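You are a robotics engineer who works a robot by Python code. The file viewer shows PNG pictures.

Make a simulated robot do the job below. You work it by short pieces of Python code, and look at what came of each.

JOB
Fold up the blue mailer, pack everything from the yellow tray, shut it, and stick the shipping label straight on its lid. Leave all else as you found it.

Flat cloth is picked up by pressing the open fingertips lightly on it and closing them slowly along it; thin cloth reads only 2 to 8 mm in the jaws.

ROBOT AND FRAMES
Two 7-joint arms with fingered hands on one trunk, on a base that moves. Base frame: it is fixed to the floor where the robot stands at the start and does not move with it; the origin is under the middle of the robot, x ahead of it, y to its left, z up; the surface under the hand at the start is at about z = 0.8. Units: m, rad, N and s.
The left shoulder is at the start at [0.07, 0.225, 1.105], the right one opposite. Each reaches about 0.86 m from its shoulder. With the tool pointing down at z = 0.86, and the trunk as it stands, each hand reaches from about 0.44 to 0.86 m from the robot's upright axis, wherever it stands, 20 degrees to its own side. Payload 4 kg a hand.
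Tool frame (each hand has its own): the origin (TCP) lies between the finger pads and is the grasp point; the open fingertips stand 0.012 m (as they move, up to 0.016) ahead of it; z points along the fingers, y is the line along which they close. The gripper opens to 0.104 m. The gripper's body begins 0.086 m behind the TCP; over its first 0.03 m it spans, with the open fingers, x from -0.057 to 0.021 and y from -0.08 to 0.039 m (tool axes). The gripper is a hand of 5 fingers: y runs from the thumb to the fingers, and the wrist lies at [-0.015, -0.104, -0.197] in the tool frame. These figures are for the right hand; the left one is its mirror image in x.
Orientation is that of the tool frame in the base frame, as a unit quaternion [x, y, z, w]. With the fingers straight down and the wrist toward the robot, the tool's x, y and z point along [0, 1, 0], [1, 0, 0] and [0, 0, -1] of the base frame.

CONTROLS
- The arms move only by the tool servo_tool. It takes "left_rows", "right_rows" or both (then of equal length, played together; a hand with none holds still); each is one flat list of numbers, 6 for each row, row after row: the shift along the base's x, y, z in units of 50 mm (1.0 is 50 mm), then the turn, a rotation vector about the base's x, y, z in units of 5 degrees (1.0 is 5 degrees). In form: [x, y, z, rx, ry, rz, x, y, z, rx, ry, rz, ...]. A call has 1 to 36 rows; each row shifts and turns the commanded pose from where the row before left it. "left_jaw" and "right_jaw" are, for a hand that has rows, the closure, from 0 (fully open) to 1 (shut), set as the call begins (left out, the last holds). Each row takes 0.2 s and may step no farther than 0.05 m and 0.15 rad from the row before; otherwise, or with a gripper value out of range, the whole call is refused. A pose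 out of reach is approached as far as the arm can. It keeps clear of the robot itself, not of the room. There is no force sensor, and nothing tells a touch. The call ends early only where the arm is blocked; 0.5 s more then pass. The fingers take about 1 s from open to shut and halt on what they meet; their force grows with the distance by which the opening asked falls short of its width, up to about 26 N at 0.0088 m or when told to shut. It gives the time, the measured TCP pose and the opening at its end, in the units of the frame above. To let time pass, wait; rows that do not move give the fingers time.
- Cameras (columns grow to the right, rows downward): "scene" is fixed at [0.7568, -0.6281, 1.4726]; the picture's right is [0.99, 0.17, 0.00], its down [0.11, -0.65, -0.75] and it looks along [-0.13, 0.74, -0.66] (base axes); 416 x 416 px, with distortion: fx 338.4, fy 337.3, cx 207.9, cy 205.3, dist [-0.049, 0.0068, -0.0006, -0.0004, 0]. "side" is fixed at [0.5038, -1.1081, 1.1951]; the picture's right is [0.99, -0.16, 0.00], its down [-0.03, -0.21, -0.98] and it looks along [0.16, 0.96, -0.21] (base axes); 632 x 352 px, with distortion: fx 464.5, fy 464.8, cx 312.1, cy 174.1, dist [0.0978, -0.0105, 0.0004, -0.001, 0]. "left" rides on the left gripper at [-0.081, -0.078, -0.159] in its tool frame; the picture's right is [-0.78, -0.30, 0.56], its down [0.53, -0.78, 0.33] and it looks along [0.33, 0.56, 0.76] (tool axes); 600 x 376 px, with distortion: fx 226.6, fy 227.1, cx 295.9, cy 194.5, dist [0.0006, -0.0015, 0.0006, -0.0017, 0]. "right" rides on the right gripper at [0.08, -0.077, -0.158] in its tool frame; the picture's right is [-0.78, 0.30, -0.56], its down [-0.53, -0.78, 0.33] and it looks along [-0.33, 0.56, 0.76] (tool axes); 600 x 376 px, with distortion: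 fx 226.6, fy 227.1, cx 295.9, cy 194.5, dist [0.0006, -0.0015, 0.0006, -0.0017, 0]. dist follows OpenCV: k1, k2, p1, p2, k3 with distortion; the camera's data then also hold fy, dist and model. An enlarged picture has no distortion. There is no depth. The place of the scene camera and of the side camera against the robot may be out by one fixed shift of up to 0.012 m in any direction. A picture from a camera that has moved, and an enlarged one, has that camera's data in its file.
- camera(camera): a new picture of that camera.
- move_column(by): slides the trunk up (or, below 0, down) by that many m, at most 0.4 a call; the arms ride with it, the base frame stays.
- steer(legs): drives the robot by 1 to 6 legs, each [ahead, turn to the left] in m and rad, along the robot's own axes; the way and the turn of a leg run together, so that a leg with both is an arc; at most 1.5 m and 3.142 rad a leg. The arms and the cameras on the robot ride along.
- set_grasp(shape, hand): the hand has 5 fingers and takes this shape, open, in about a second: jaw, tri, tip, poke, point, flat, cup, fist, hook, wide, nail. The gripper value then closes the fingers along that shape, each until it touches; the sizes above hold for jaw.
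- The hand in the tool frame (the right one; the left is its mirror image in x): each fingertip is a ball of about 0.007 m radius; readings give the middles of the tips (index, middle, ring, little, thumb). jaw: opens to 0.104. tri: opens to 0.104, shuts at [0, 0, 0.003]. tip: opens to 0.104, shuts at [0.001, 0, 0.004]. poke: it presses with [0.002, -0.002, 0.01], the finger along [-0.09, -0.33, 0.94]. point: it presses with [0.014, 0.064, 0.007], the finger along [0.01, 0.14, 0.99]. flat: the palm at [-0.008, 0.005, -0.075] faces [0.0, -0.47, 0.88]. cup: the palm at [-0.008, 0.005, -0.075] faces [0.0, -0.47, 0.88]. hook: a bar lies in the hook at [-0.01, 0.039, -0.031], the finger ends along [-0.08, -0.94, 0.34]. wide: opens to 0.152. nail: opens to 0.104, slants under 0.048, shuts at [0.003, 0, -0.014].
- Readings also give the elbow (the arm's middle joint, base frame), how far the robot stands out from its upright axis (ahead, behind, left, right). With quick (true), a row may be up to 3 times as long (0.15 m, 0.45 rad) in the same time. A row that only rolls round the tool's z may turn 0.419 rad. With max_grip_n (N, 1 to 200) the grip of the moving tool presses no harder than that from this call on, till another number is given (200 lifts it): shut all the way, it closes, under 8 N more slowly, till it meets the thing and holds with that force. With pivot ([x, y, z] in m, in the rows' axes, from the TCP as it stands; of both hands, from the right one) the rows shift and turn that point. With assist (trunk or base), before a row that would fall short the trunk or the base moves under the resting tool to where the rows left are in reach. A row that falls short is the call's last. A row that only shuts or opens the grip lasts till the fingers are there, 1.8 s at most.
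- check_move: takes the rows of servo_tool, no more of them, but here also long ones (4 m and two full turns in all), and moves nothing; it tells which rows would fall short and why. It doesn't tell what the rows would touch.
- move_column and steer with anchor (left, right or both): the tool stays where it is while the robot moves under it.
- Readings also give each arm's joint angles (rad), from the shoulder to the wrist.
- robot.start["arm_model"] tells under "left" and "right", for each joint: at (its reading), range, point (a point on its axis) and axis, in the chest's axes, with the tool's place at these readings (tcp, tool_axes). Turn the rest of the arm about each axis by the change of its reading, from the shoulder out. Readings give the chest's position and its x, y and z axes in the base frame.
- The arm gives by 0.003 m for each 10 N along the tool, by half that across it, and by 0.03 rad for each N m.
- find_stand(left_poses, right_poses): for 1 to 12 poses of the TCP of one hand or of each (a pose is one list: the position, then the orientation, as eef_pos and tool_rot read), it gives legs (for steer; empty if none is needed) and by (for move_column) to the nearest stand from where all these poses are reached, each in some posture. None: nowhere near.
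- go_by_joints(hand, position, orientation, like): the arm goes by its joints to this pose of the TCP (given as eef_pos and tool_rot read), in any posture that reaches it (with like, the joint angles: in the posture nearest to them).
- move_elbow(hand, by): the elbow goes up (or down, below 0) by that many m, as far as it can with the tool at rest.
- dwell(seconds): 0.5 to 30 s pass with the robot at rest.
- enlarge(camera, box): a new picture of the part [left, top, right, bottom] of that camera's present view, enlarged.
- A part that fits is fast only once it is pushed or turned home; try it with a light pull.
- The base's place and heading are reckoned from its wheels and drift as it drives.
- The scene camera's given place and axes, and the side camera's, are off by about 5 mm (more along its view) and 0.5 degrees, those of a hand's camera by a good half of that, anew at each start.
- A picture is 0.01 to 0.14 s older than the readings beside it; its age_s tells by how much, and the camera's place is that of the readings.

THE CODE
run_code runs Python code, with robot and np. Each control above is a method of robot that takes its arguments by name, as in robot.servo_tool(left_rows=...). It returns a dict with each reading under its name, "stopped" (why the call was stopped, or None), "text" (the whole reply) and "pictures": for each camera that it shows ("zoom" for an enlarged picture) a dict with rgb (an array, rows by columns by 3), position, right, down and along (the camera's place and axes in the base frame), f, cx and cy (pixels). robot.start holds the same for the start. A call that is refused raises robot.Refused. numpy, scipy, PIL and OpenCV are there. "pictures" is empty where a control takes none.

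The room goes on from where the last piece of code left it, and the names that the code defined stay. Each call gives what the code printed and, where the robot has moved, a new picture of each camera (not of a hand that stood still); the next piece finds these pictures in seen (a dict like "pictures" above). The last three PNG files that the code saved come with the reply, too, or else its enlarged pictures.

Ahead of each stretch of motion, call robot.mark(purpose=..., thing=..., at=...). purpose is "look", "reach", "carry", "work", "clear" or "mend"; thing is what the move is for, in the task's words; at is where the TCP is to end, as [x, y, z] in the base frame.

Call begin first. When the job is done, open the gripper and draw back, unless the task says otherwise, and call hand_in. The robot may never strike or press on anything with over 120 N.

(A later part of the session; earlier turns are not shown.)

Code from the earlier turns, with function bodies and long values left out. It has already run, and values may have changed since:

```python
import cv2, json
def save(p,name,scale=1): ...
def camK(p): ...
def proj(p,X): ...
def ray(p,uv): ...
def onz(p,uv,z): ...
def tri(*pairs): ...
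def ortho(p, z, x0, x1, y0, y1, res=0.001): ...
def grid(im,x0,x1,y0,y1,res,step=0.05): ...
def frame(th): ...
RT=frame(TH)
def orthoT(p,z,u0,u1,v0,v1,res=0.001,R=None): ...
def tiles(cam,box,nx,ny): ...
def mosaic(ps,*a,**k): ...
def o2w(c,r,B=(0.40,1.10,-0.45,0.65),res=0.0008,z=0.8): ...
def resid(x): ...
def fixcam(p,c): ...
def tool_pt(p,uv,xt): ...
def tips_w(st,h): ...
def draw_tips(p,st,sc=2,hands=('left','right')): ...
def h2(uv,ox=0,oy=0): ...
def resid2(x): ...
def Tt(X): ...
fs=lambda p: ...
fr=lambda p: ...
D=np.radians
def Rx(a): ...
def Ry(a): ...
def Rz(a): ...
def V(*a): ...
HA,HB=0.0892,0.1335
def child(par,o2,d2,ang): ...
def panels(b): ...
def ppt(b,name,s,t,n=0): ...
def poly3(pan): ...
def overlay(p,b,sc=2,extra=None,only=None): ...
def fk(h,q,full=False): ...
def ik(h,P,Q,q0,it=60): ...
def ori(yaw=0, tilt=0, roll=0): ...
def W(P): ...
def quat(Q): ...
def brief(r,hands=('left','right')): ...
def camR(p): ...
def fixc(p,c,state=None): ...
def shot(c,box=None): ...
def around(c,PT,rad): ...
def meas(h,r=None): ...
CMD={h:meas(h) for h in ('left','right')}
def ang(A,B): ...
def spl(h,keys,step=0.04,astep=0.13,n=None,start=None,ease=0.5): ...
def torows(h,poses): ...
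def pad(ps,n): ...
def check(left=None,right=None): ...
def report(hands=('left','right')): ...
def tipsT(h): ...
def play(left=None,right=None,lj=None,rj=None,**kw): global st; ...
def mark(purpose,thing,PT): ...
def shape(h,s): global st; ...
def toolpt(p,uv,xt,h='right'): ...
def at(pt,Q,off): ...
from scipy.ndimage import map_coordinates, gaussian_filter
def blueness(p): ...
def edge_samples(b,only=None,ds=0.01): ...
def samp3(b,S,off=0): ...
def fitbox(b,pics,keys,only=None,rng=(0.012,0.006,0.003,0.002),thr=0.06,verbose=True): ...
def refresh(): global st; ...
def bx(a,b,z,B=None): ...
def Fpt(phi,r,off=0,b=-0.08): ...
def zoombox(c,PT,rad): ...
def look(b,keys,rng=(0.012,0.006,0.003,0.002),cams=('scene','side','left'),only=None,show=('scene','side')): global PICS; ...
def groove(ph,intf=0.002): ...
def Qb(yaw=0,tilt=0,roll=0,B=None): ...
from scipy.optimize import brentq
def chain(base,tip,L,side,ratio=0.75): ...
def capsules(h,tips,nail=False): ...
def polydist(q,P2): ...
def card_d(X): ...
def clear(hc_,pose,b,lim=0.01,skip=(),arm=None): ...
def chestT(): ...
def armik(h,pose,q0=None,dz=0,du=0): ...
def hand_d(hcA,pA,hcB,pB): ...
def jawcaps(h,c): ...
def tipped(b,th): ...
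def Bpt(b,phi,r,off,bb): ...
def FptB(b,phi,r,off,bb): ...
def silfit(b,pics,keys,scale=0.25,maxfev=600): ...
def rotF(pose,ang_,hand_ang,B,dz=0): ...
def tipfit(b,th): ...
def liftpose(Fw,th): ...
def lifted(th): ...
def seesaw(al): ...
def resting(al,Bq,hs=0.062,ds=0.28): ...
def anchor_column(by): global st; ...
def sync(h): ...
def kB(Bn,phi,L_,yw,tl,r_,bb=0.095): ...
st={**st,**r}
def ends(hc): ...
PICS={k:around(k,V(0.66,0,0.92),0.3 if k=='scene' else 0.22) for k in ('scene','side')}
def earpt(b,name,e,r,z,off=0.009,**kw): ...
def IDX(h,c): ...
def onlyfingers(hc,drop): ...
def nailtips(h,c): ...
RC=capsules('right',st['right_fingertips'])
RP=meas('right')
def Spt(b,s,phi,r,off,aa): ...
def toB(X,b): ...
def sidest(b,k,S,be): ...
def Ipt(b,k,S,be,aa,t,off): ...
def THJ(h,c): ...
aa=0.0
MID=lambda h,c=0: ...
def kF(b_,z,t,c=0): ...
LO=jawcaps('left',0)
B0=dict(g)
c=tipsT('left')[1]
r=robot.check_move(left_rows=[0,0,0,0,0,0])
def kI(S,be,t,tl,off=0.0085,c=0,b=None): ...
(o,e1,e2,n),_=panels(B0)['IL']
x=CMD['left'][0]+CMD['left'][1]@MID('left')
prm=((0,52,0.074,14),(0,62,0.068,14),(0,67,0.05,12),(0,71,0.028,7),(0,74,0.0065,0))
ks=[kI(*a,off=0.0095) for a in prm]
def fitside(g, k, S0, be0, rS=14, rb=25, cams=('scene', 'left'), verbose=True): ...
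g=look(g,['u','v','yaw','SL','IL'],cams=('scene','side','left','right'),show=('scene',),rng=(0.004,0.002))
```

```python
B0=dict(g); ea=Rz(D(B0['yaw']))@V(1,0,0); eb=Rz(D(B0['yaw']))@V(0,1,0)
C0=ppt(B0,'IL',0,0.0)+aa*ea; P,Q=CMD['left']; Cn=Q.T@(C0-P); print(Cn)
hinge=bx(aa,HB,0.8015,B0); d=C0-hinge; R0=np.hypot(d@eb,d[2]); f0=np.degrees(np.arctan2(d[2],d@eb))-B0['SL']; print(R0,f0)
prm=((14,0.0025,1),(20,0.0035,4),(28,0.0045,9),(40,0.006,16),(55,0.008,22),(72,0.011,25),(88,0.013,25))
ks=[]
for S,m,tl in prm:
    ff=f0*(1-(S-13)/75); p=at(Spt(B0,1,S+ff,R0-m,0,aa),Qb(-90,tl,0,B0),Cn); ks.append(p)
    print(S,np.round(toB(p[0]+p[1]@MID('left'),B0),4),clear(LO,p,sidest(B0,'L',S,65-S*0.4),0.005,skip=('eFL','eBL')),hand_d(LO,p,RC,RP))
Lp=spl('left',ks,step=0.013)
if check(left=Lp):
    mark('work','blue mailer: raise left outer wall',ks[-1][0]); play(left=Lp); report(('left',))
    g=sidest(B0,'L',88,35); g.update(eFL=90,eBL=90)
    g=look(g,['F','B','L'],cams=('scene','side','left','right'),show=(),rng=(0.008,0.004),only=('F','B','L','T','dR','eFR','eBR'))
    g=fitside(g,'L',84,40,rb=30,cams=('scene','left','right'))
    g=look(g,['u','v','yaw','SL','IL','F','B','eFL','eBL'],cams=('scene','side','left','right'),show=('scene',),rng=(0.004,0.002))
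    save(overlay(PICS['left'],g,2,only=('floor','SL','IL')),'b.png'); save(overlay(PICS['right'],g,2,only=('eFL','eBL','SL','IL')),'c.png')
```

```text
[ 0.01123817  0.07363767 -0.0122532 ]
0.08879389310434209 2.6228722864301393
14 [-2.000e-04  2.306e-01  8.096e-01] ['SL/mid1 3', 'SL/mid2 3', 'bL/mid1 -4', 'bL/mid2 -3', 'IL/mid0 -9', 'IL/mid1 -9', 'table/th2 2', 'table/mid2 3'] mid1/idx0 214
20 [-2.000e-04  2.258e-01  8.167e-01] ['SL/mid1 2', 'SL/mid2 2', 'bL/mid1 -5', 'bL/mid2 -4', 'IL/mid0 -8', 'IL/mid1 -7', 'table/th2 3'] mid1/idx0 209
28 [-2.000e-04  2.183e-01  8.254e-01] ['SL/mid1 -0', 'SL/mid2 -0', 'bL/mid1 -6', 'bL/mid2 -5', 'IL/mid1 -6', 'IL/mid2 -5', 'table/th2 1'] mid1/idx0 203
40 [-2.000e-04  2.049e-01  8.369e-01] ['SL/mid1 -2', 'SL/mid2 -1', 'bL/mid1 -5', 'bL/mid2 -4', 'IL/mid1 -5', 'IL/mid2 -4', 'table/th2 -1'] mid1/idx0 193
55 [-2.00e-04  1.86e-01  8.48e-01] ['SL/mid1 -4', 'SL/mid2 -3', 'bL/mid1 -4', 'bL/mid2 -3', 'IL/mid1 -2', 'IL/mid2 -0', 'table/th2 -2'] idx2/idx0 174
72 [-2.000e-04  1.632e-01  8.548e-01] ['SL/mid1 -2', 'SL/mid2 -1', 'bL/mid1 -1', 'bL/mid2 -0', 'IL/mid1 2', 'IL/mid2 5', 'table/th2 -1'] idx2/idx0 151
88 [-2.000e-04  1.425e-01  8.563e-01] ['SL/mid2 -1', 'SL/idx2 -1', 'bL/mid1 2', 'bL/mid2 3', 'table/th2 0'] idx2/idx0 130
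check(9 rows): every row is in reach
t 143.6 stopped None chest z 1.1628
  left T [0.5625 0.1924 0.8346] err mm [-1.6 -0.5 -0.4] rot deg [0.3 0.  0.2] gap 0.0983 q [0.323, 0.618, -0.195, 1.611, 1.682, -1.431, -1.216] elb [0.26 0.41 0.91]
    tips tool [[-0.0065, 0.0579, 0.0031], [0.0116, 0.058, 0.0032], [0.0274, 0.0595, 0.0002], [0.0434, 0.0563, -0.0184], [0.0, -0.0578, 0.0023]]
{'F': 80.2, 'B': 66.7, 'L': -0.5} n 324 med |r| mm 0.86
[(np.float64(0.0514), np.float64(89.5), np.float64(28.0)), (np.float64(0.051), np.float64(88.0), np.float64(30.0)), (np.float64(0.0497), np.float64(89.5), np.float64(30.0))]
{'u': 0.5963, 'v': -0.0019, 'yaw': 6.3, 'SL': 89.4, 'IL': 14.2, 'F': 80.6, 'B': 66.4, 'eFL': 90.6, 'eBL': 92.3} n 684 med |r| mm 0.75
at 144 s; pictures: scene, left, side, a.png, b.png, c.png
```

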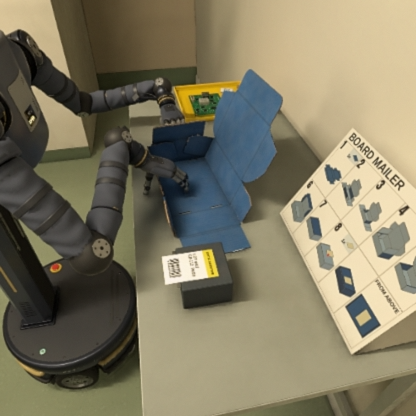

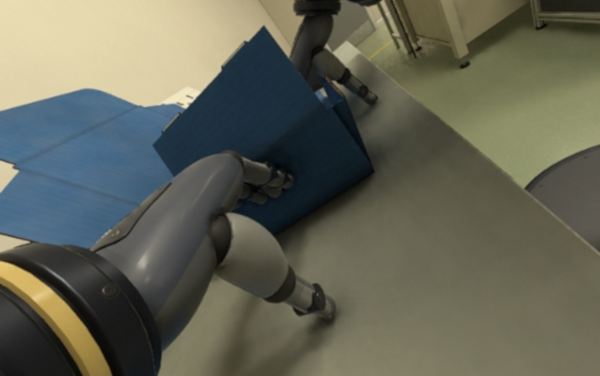

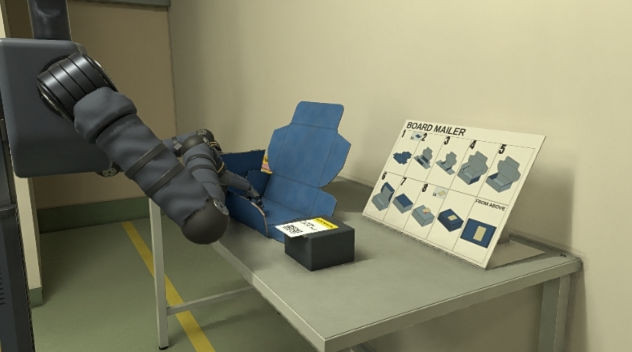

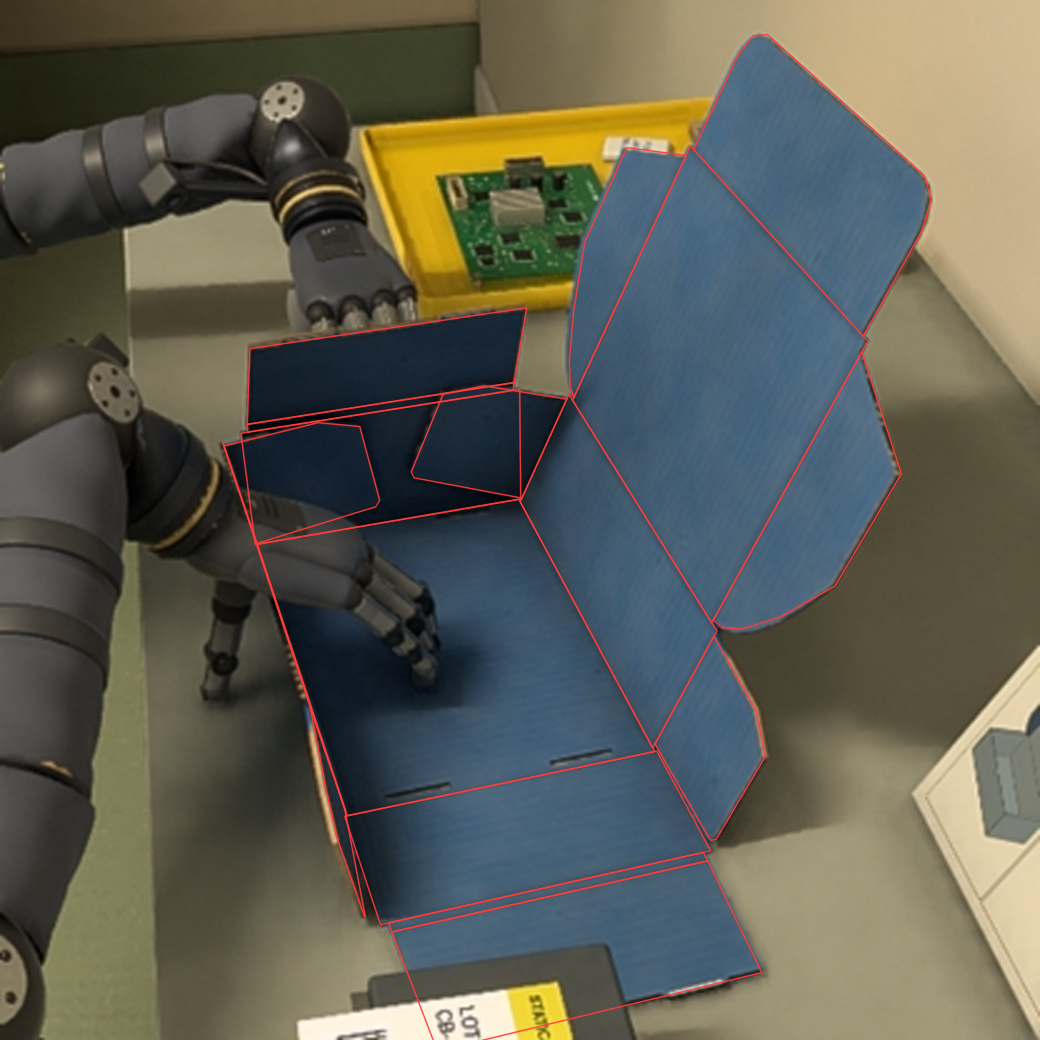

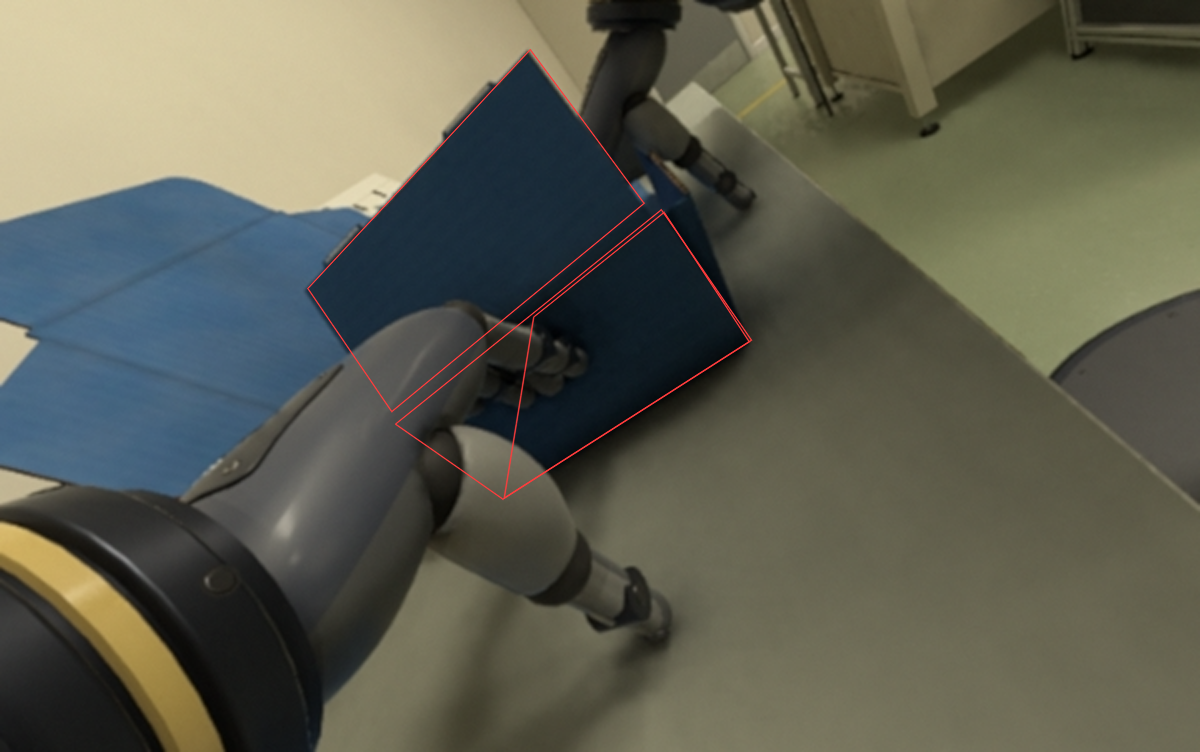

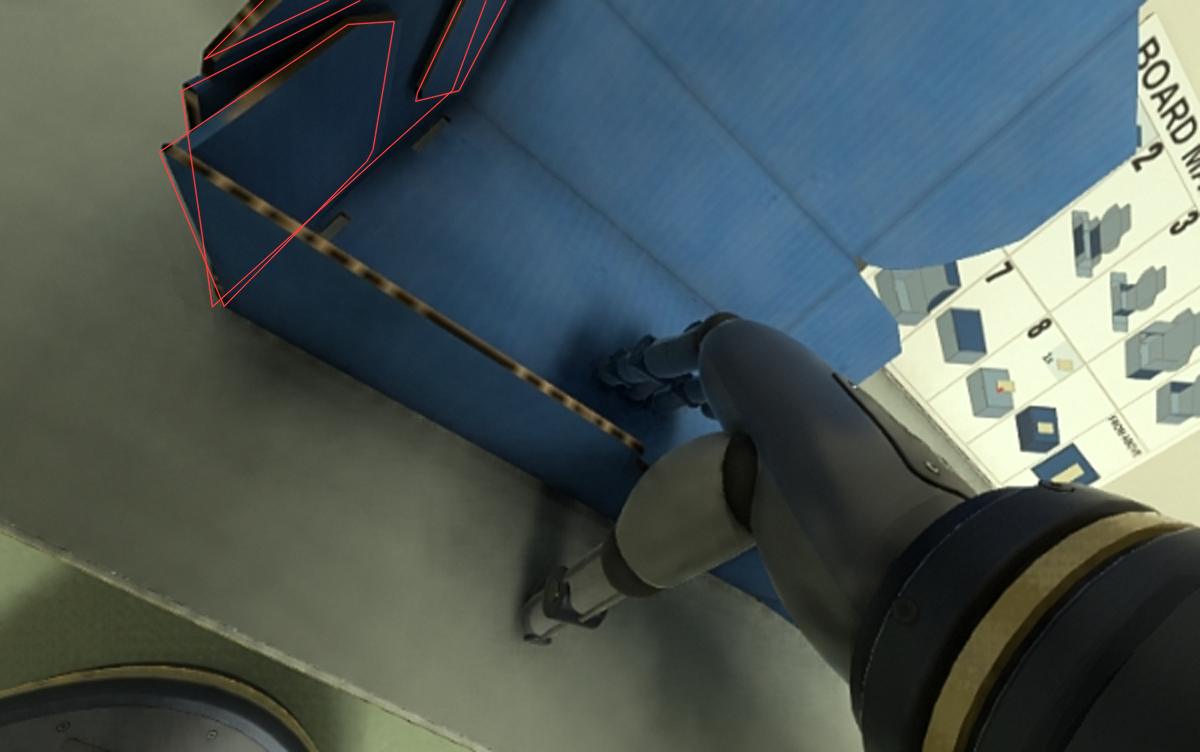

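```python
B0=dict(g); ea=Rz(D(B0['yaw']))@V(1,0,0); eb=Rz(D(B0['yaw']))@V(0,1,0)
def rollpose(h,b,S,be,c,zth,aa,thoff=0.009,off=0.0085):
    k='L' if h=='left' else 'R'; s=1 if h=='left' else -1
    M_=MID(h,c); T_=THJ(h,c); sep=np.hypot(*(M_-T_)[1:]); th=Spt(b,s,S,(zth-0.8015)/np.sin(D(S)),thoff,aa)
    t=brentq(lambda t:np.linalg.norm(Ipt(b,k,S,be,aa,t,off)-th)-sep,0.0 if be<120 else 0.04,0.2); f=Ipt(b,k,S,be,aa,t,off); d=toB(f,b)-toB(th,b)
    tl=np.degrees(np.arctan2(d[2],-s*d[1]))+np.degrees(np.arctan2((M_-T_)[2],(M_-T_)[1]))
    return at(f,Qb(-90*s,tl,0,b),M_),t,tl
cl=0.35; LJ=jawcaps('left',cl)
ks=[kI(90,30,0.002,30,c=cl,off=0.010),kI(90,38,0.032,38,c=cl,off=0.010),kI(89,52,0.055,46,c=cl,off=0.009)]; bes=[30,38,52]
for be,z in ((68,0.868),(88,0.866),(106,0.858)):
    p,t,tl=rollpose('left',B0,89.5,be,cl,z,aa); ks.append(p); bes.append(be); print(be,round(t,4),round(tl,1))
for p,be in zip(ks,bes):
    q,er,arm=armik('left',p); print(be,np.round(toB(p[0]+p[1]@MID('left',cl),B0),3),np.round(toB(p[0]+p[1]@THJ('left',cl),B0),3),clear(LJ,p,sidest(B0,'L',89.5,be),0.004,arm=arm),hand_d(LJ,p,RC,RP),np.round(q,2))
Lp=spl('left',ks,step=0.016,astep=0.11); check(left=Lp)
```

```text
68 0.0587 41.0
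88 0.0619 26.3
106 0.0658 16.4
30 [-0.     0.139  0.898] [-0.011  0.212  0.858] ['bL/mid2 1', 'bL/idx2 2', 'IL/mid2 1', 'IL/idx2 1'] idx2/idx0 128 [ 0.38  0.7  -0.28  1.67  1.84 -1.33 -1.16]
38 [-0.     0.12   0.923] [-0.011  0.186  0.873] ['IL/mid2 1', 'IL/idx2 1'] idx2/idx0 112 [ 0.35  0.61 -0.21  1.66  1.88 -1.34 -1.18]
52 [-0.     0.095  0.933] [-0.011  0.154  0.874] ['IL/mid2 1', 'IL/idx2 2'] idx2/idx0 93 [ 0.32  0.49 -0.16  1.63  1.91 -1.34 -1.23]
68 [0.    0.08  0.921] [-0.011  0.143  0.868] ['SL/th2 -0', 'IL/mid2 -0', 'IL/idx2 1'] idx2/idx0 76 [ 0.36  0.52 -0.24  1.66  1.84 -1.29 -1.17]
88 [0.    0.068 0.901] [-0.011  0.143  0.866] ['SL/th2 -0', 'IL/mid2 0', 'IL/idx2 1'] idx2/idx0 62 [ 0.5   0.62 -0.45  1.74  1.68 -1.23 -0.98]
106 [-0.     0.063  0.88 ] [-0.011  0.143  0.858] ['SL/th2 0', 'IL/mid2 0', 'IL/idx2 1'] idx2/idx0 56 [ 0.61  0.66 -0.62  1.75  1.57 -1.23 -0.85]
check(14 rows): every row is in reach
at 144 s; pictures: scene, side
```

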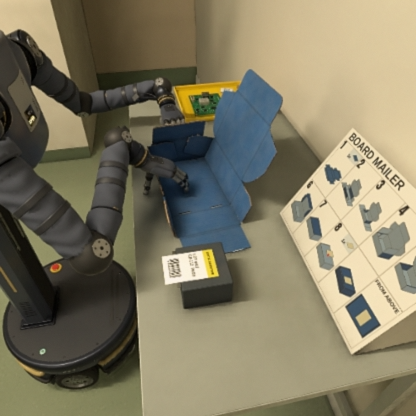

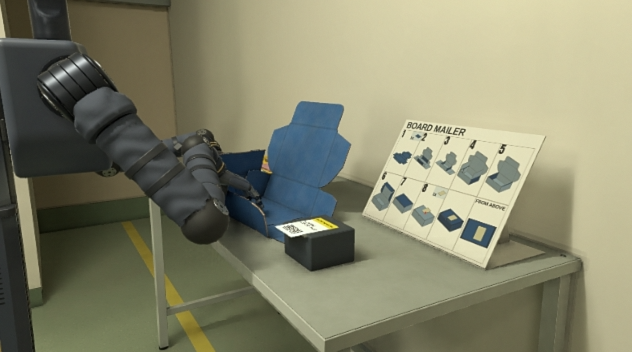

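```python
mark('work','blue mailer: roll left inner wall over',ks[-1][0]); play(left=Lp,lj=cl); report()
g=sidest(B0,'L',89,106)
g=look(g,['F','B','L'],cams=('scene','side','left','right'),show=(),rng=(0.02,0.008,0.004),only=('F','B','L','T','dR','eFR','eBR'))
g=fitside(g,'L',86,106,rS=9,rb=20,cams=('scene','left','right'))
g=look(g,['u','v','yaw','SL','IL','F','B','L'],cams=('scene','side','left','right'),show=('scene',),rng=(0.004,0.002))
save(overlay(PICS['left'],g,2,only=('floor','SL','IL')),'b.png'); save(overlay(PICS['right'],g,2,only=('eFL','eBL','SL','IL')),'c.png')
```

```text
t 146.9 stopped None chest z 1.1622
  left T [0.5742 0.1018 0.8914] err mm [ 0.3  2.  19.4] rot deg [-2.8 -1.3  0.2] gap 0.0666 q [0.517, 0.522, -0.386, 1.766, 1.484, -1.389, -0.871] elb [0.31 0.38 0.92]
    tips tool [[-0.0066, 0.0423, 0.0045], [0.0111, 0.0429, 0.003], [0.0266, 0.0401, 0.0006], [0.0426, 0.0429, -0.0129], [-0.0002, -0.0418, 0.0031]]
  right T [ 0.5163 -0.0266  0.8129] err mm [1.4 0.3 9.4] rot deg [ 0.1 -2.7 -0.5] gap 0.1028 q [0.593, 0.407, -1.134, 2.126, 0.119, -1.676, 1.121] elb [ 0.34 -0.34  0.91]
    tips tool [[0.0065, 0.0576, 0.003], [-0.0115, 0.0609, 0.0042], [-0.0282, 0.0588, 0.0007], [-0.0436, 0.0577, -0.0205], [0.0001, -0.06, 0.002]]
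{'F': 79.3, 'B': 73.5, 'L': -0.4} n 345 med |r| mm 0.94
[(np.float64(0.0437), np.float64(90.5), np.float64(86.0)), (np.float64(0.0435), np.float64(92.0), np.float64(86.0)), (np.float64(0.0425), np.float64(90.5), np.float64(88.0))]
{'u': 0.5961, 'v': -0.0018, 'yaw': 6.4, 'SL': 95.1, 'IL': 37.1, 'F': 79.4, 'B': 74.1, 'L': -1.2} n 634 med |r| mm 0.78
at 147 s; pictures: scene, left, side, a.png, b.png, c.png
```

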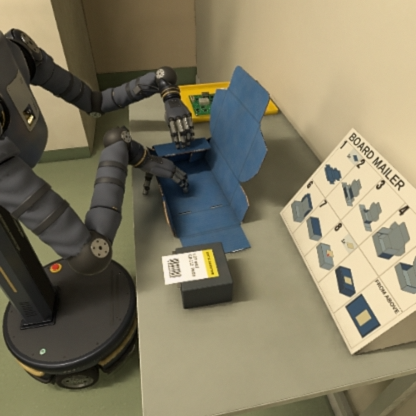

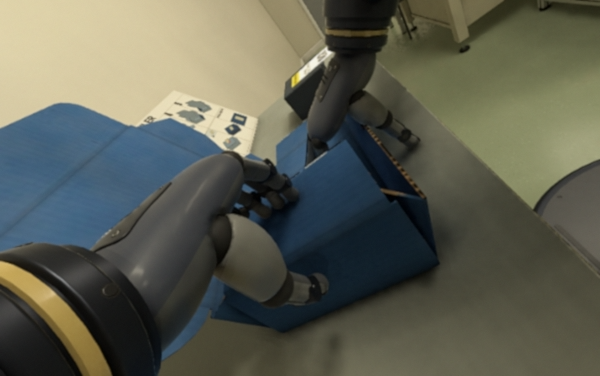

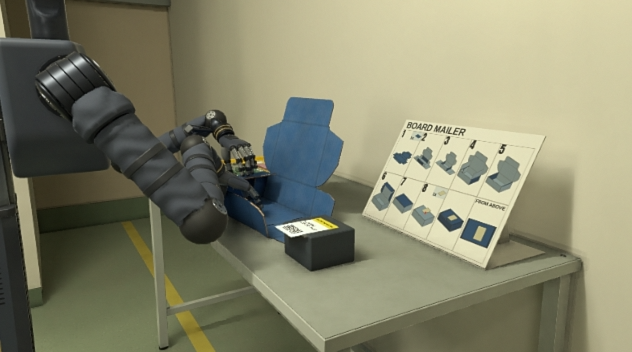

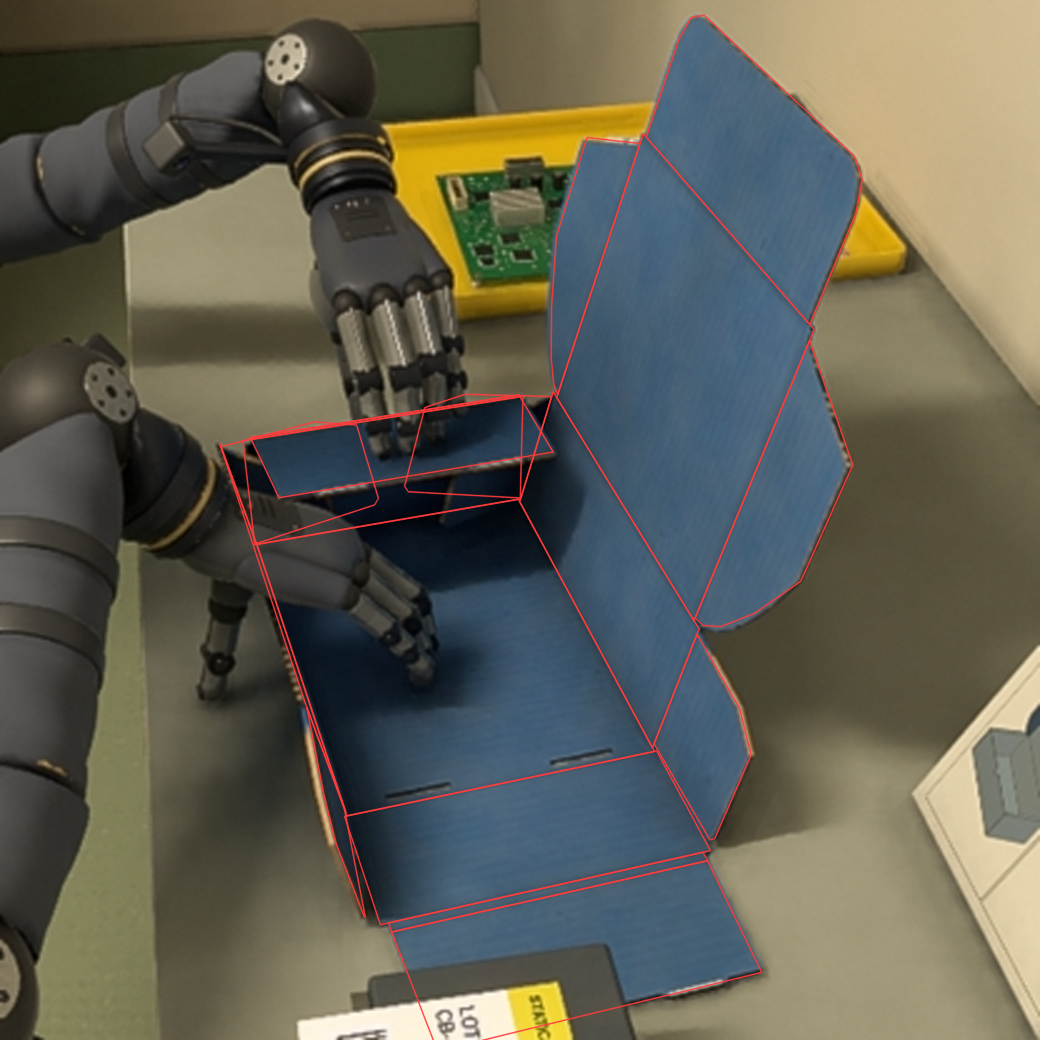

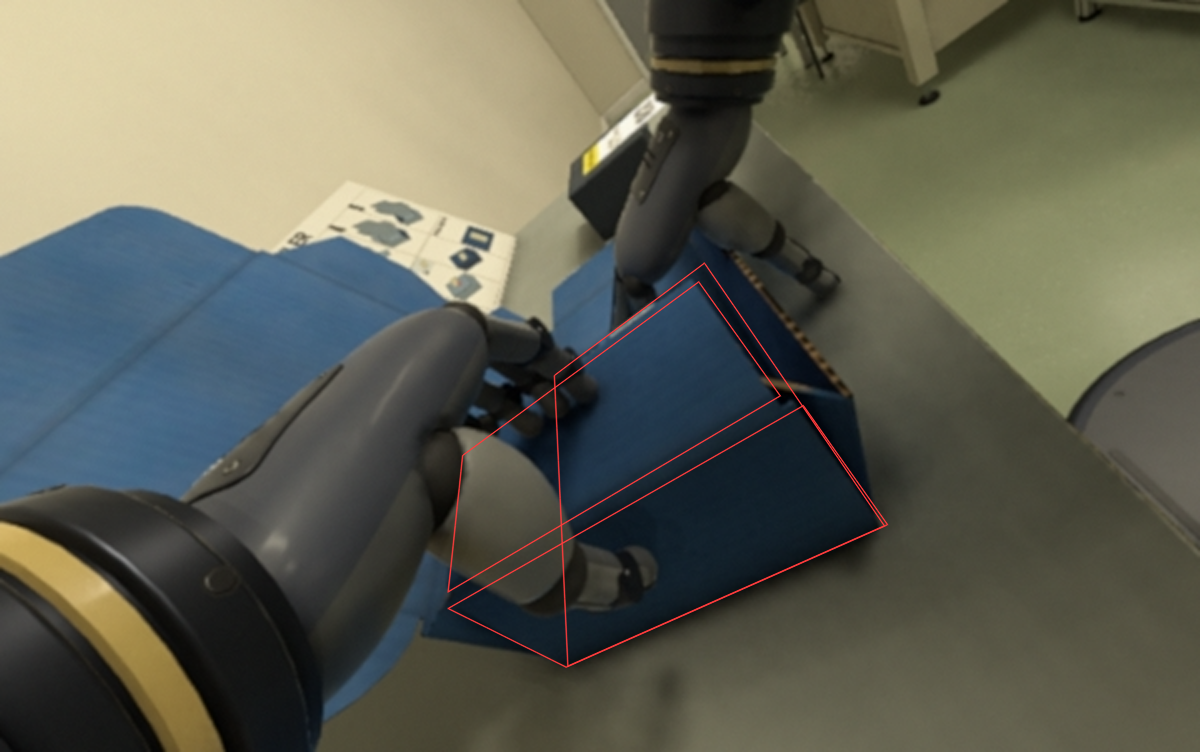

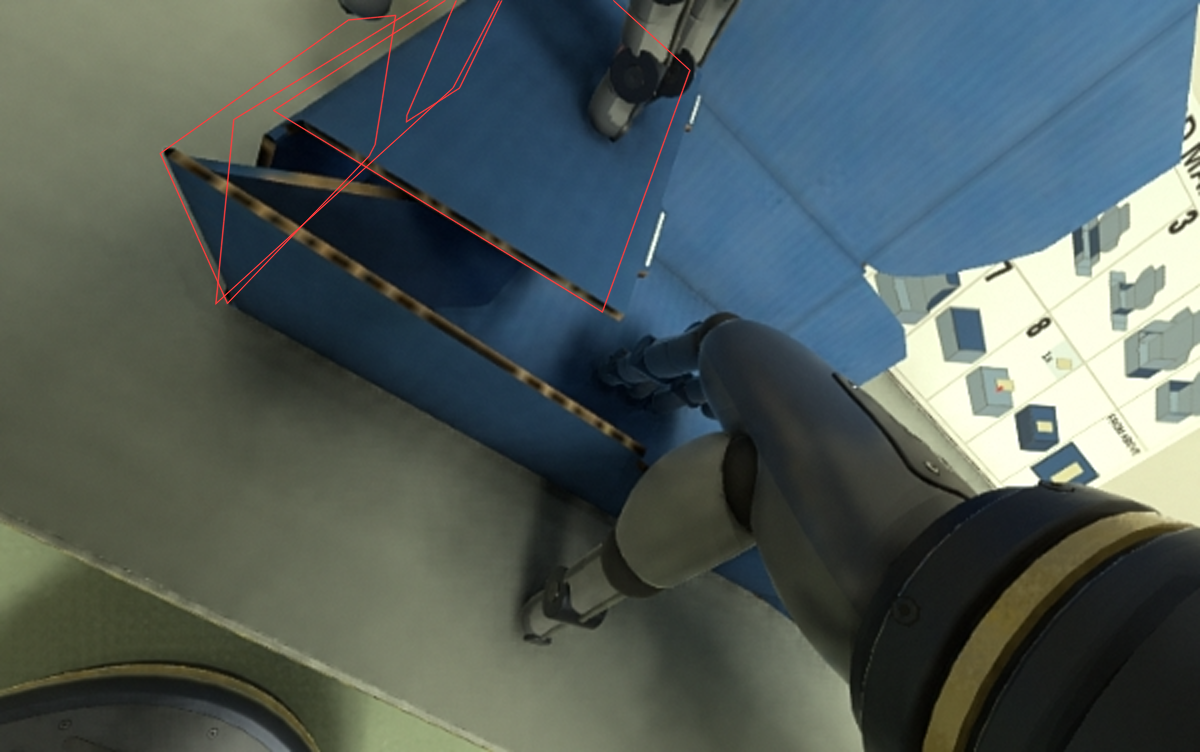

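```python
g=sidest(g,'L',98,80); g.update(eFL=122,eBL=115)
g=fitside(g,'L',98,82,rS=7.5,rb=14,cams=('scene','left','right'))
g=look(g,['SL','IL','bL','F','B','L'],cams=('scene','side','left','right'),show=(),rng=(0.003,0.002))
print(g['SL'],g['bL'],g['IL'])
save(overlay(around('scene',bx(0,0.11,0.86,g),0.12),g,1.6,only=('SL','IL','eFL','eBL')),'a.png')
save(overlay(around('left',bx(-0.07,0.11,0.87,g),0.06),g,1.6,only=('SL','IL','eFL')),'b.png'); save(overlay(around('right',bx(-0.06,0.10,0.87,g),0.06),g,1.6,only=('eFL','SL','IL')),'c.png')
for x in tipsT('left'): print(np.round(toB(x,g),4))
(o,e1,e2,n),_=panels(g)['IL']; x=tipsT('left')[1]; print((x-o)@e2,(x-o)@n)
```

```text
[(np.float64(0.0497), np.float64(96.5), np.float64(78.0)), (np.float64(0.0488), np.float64(98.0), np.float64(74.0)), (np.float64(0.0487), np.float64(98.0), np.float64(76.0))]
{'SL': 97.7, 'IL': 34.6, 'bL': 41.6, 'F': 79.5, 'B': 74.0, 'L': -1.1} n 684 med |r| mm 0.76
97.72416695105784 41.62869136882494 34.581063380618566
[-0.0168  0.064   0.901 ]
[8.000e-04 6.400e-02 9.029e-01]
[0.0163 0.0675 0.9045]
[0.0321 0.0694 0.9185]
[-0.0103  0.1438  0.8746]
0.054506137108784075 -0.008687411051060592
at 147 s; pictures: a.png, b.png, c.png
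```

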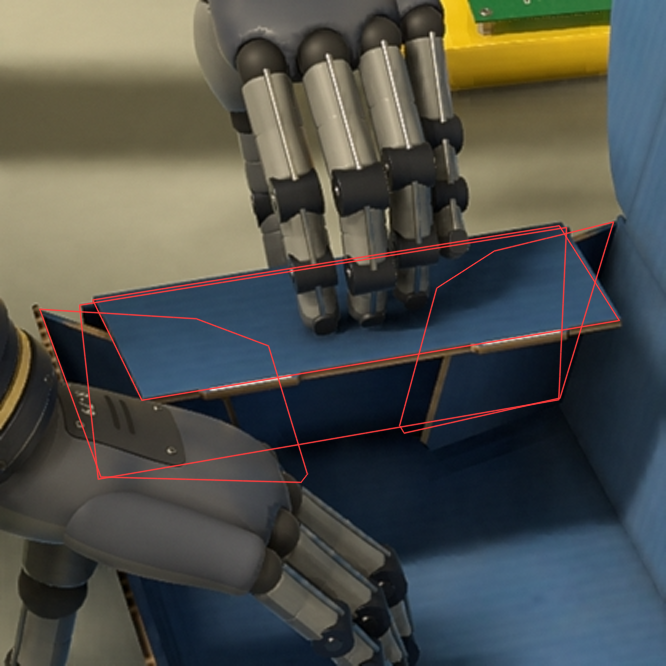

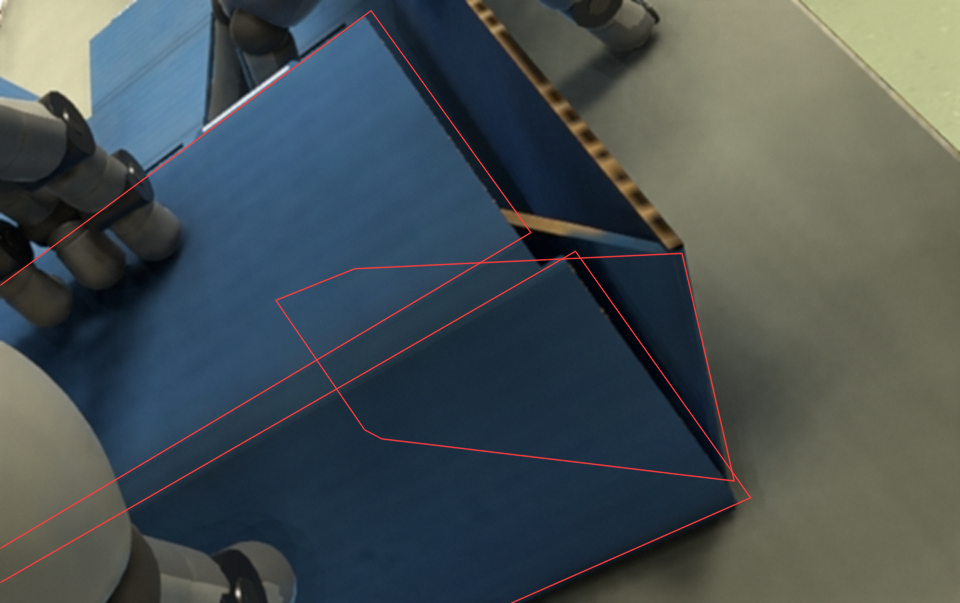

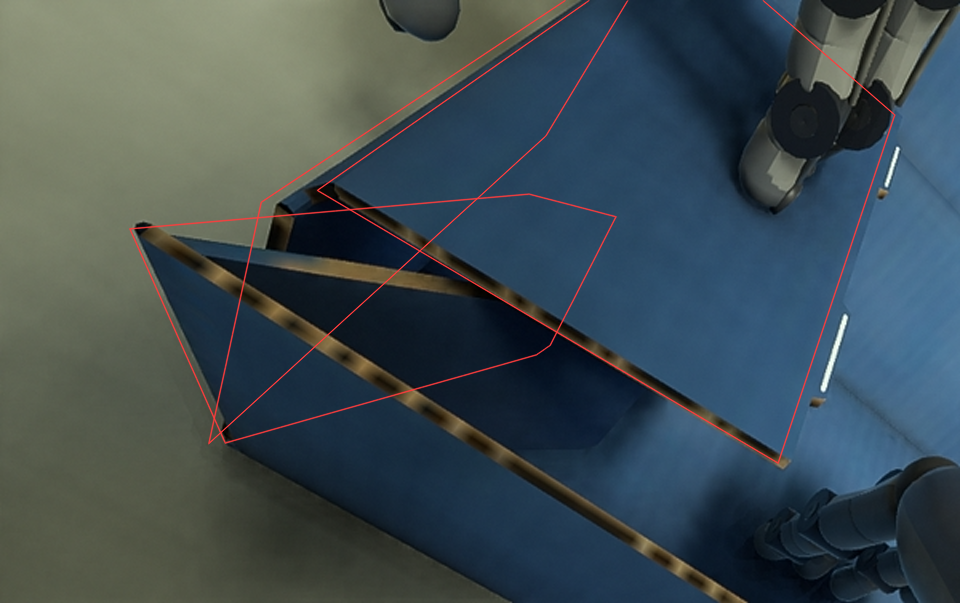

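```python
B0=dict(g); P,Q=CMD['left']
mark('mend','blue mailer: ease left side wall back',P+V(0,0.02,0.03))
play(left=[(P+V(0,0,0.012)+0.002*eb,Q),(P+V(0,0,0.024)+0.006*eb,Q)])
cl=0.43; p=kI(85,78,0.056,33,c=cl)
print(toB(p[0]+p[1]@MID('left',cl),B0),toB(p[0]+p[1]@THJ('left',cl),B0),clear(jawcaps('left',cl),p,sidest(B0,'L',85,78),0.004))
play(left=spl('left',[p],n=4),lj=cl); report(('left',))
def lookside(g,k,S,be,rS=9,rb=16,ears=True):
    g=sidest(g,k,S,be)
    g=look(g,['F','B','L'],cams=('scene','side','left','right'),show=(),rng=(0.02,0.008,0.004),only=('F','B','L','T','dR','dL'))
    g=fitside(g,k,S,be,rS=rS,rb=rb,cams=('scene','left','right'))
    g=look(g,['u','v','yaw','S'+k,'I'+k,'F','B','L'],cams=('scene','side','left','right'),show=(),rng=(0.003,0.002))
    s=1 if k=='L' else -1; o=('S'+k,'I'+k,'eF'+k,'eB'+k)
    print('S',round(g['S'+k],1),'beta',round(g['b'+k]+g['I'+k],1))
    save(overlay(around('scene',bx(0,0.11*s,0.86,g),0.13),g,1.6,only=o),'a.png')
    save(overlay(around('left',bx(-0.04,0.11*s,0.87,g),0.10),g,1.4,only=o),'b.png'); save(overlay(around('right',bx(-0.04,0.10*s,0.87,g),0.09),g,1.4,only=o),'c.png')
    return g
g.update(eFL=88,eBL=88); g=lookside(g,'L',85,78)
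```

```text
[-8.11175050e-17  8.60189245e-02  9.14655311e-01] [-0.011       0.14917046  0.87551624] ['SL/th2 0', 'bL/th2 3', 'IL/mid2 -0', 'IL/idx2 1']
t 149.1 stopped None chest z 1.1632
  left T [0.5718 0.1151 0.8999] err mm [-0.1  0.   1.8] rot deg [-0.1 -0.3  0.2] gap 0.0609 q [0.393, 0.515, -0.23, 1.721, 1.695, -1.354, -1.049] elb [0.28 0.39 0.9 ]
    tips tool [[-0.0066, 0.0369, 0.0043], [0.0111, 0.0368, 0.0039], [0.0271, 0.0372, 0.001], [0.0431, 0.0397, -0.0128], [-0.0003, -0.0377, 0.0033]]
{'F': 80.2, 'B': 72.9, 'L': -3.3} n 321 med |r| mm 0.98
[(np.float64(0.0552), np.float64(94.0), np.float64(64.0)), (np.float64(0.0531), np.float64(92.5), np.float64(66.0)), (np.float64(0.0507), np.float64(94.0), np.float64(62.0))]
{'u': 0.5962, 'v': -0.0016, 'yaw': 6.4, 'SL': 93.0, 'IL': 32.5, 'F': 80.1, 'B': 72.3, 'L': -2.3} n 718 med |r| mm 0.85
S 93.0 beta 64.5
at 150 s; pictures: scene, right, left, side, a.png, b.png, c.png
```

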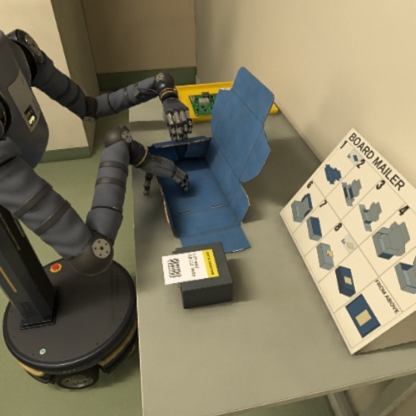

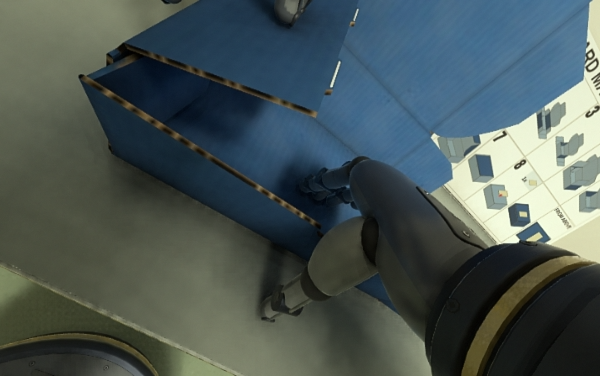

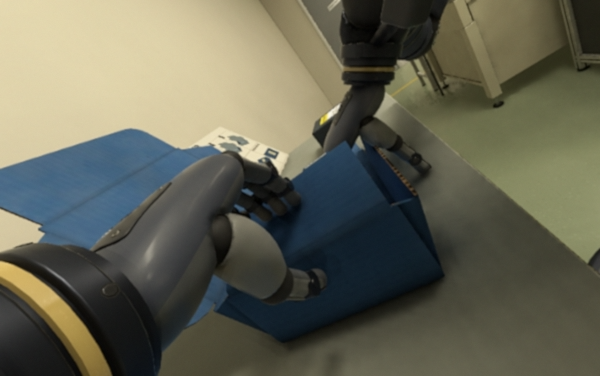

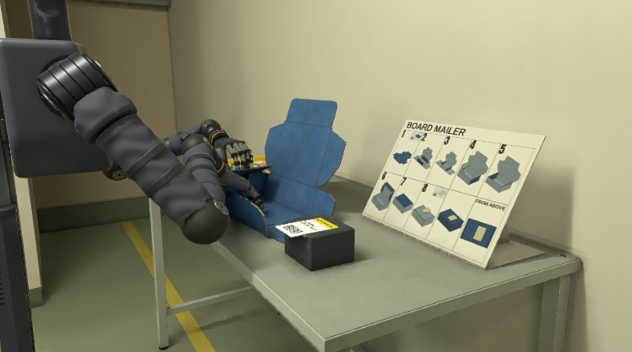

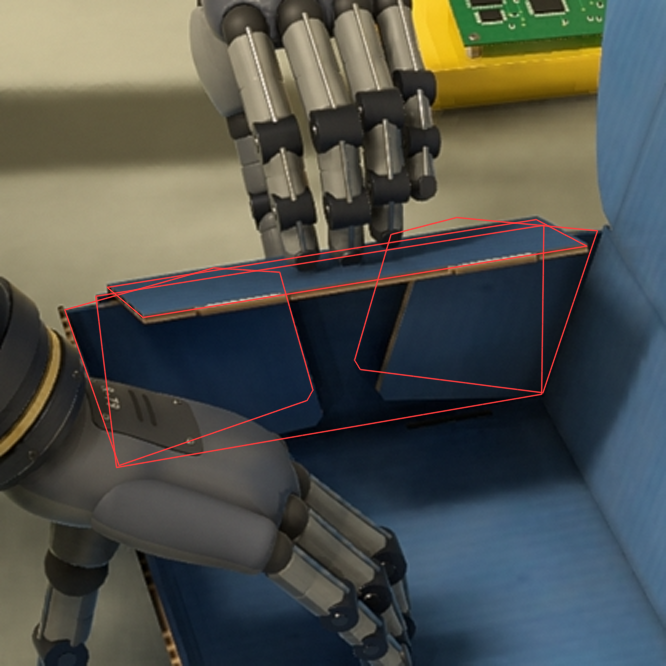

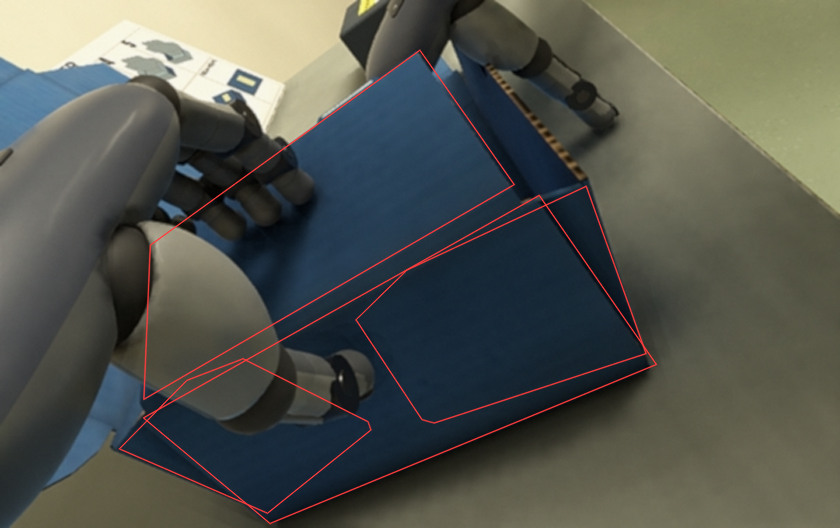

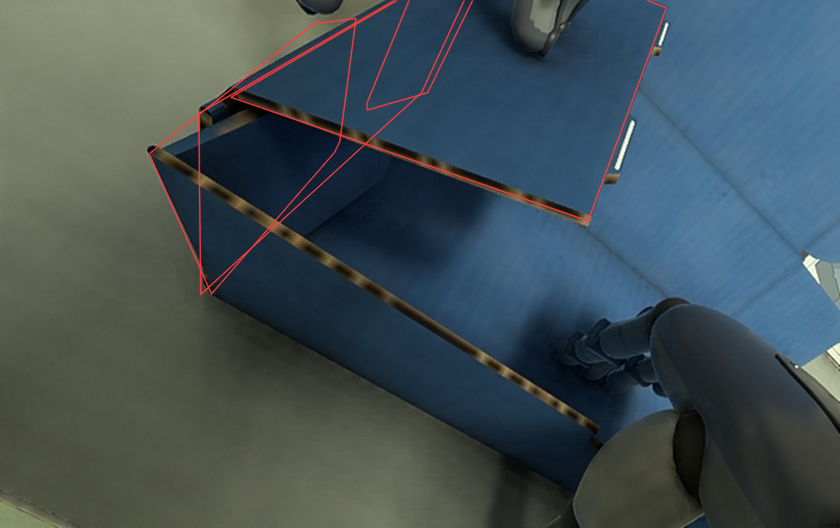

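```python
B0=dict(g); aa=-0.004
(o,e1,e2,n),_=panels(B0)['IL']; x=tipsT('left')[1]; print((x-o)@e2,(x-o)@n)
prm=((93,63,0.072,0.010,31),(93,63,0.087,0.008,29),(92,65,0.0895,-0.002,24),(84,75,0.0885,-0.006,21))
ks=[kI(S,be,t,tl,off=off) for S,be,t,off,tl in prm]
for a,p in zip(prm,ks): print(np.round(toB(p[0]+p[1]@MID('left'),B0),3),np.round(toB(p[0]+p[1]@THJ('left',0),B0),3),clear(LO,p,sidest(B0,'L',a[0],a[1]),0.004,skip=('eFL','eBL')),hand_d(LO,p,RC,RP))
Lp=spl('left',ks[:2],n=3)+spl('left',ks[2:],start=ks[1],n=4)
mark('mend','blue mailer: hook left inner wall edge',ks[-1][0]); play(left=Lp,lj=0.0); report(('left',))
g=lookside(g,'L',86,70)
print(toB(ppt(g,'IL',0,0.0808),g)); print([np.round(toB(x,g),3) for x in tipsT('left')])
```

```text
0.04673481207201225 -0.00929271717030729
[-0.004  0.064  0.929] [-0.015  0.167  0.869] ['IL/mid2 2', 'IL/idx2 2'] idx2/idx0 64
[-0.004  0.049  0.933] [-0.015  0.154  0.877] ['IL/mid2 2', 'IL/idx2 2'] idx2/idx0 55
[-0.004  0.044  0.924] [-0.015  0.153  0.877] ['IL/idx2 -1', 'IL/mid2 0'] idx2/idx0 47
[-0.004  0.054  0.916] [-0.015  0.166  0.876] ['IL/idx2 -2', 'IL/ring_f2 0'] idx2/idx0 52
t 152.0 stopped None chest z 1.1619
  left T [0.5703 0.1054 0.8998] err mm [ 1.2 -1.2  0.9] rot deg [ 0.1 -0.1  0.3] gap 0.0961 q [0.499, 0.545, -0.356, 1.794, 1.525, -1.391, -0.86] elb [0.31 0.39 0.92]
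    tips tool [[-0.0062, 0.0592, 0.0026], [0.0113, 0.0593, 0.0035], [0.027, 0.0597, -0.0006], [0.0423, 0.0565, -0.0177], [-0.0007, -0.0586, 0.0015]]
{'F': 79.7, 'B': 72.6, 'L': -2.8} n 302 med |r| mm 0.95
[(np.float64(0.0398), np.float64(92.0), np.float64(60.0)), (np.float64(0.0392), np.float64(93.5), np.float64(58.0)), (np.float64(0.0387), np.float64(95.0), np.float64(56.0))]
{'u': 0.5961, 'v': -0.0016, 'yaw': 6.4, 'SL': 91.8, 'IL': 32.4, 'F': 79.8, 'B': 71.3, 'L': -1.1} n 614 med |r| mm 0.75
S 91.8 beta 62.4
[-2.73010180e-17  5.46067931e-02  9.25709404e-01]
[array([-0.02 ,  0.053,  0.918]), array([-0.002,  0.053,  0.918]), array([0.013, 0.054, 0.922]), array([0.029, 0.063, 0.937]), array([-0.015,  0.163,  0.877])]
at 156 s; pictures: scene, left, side, a.png, b.png, c.png
```

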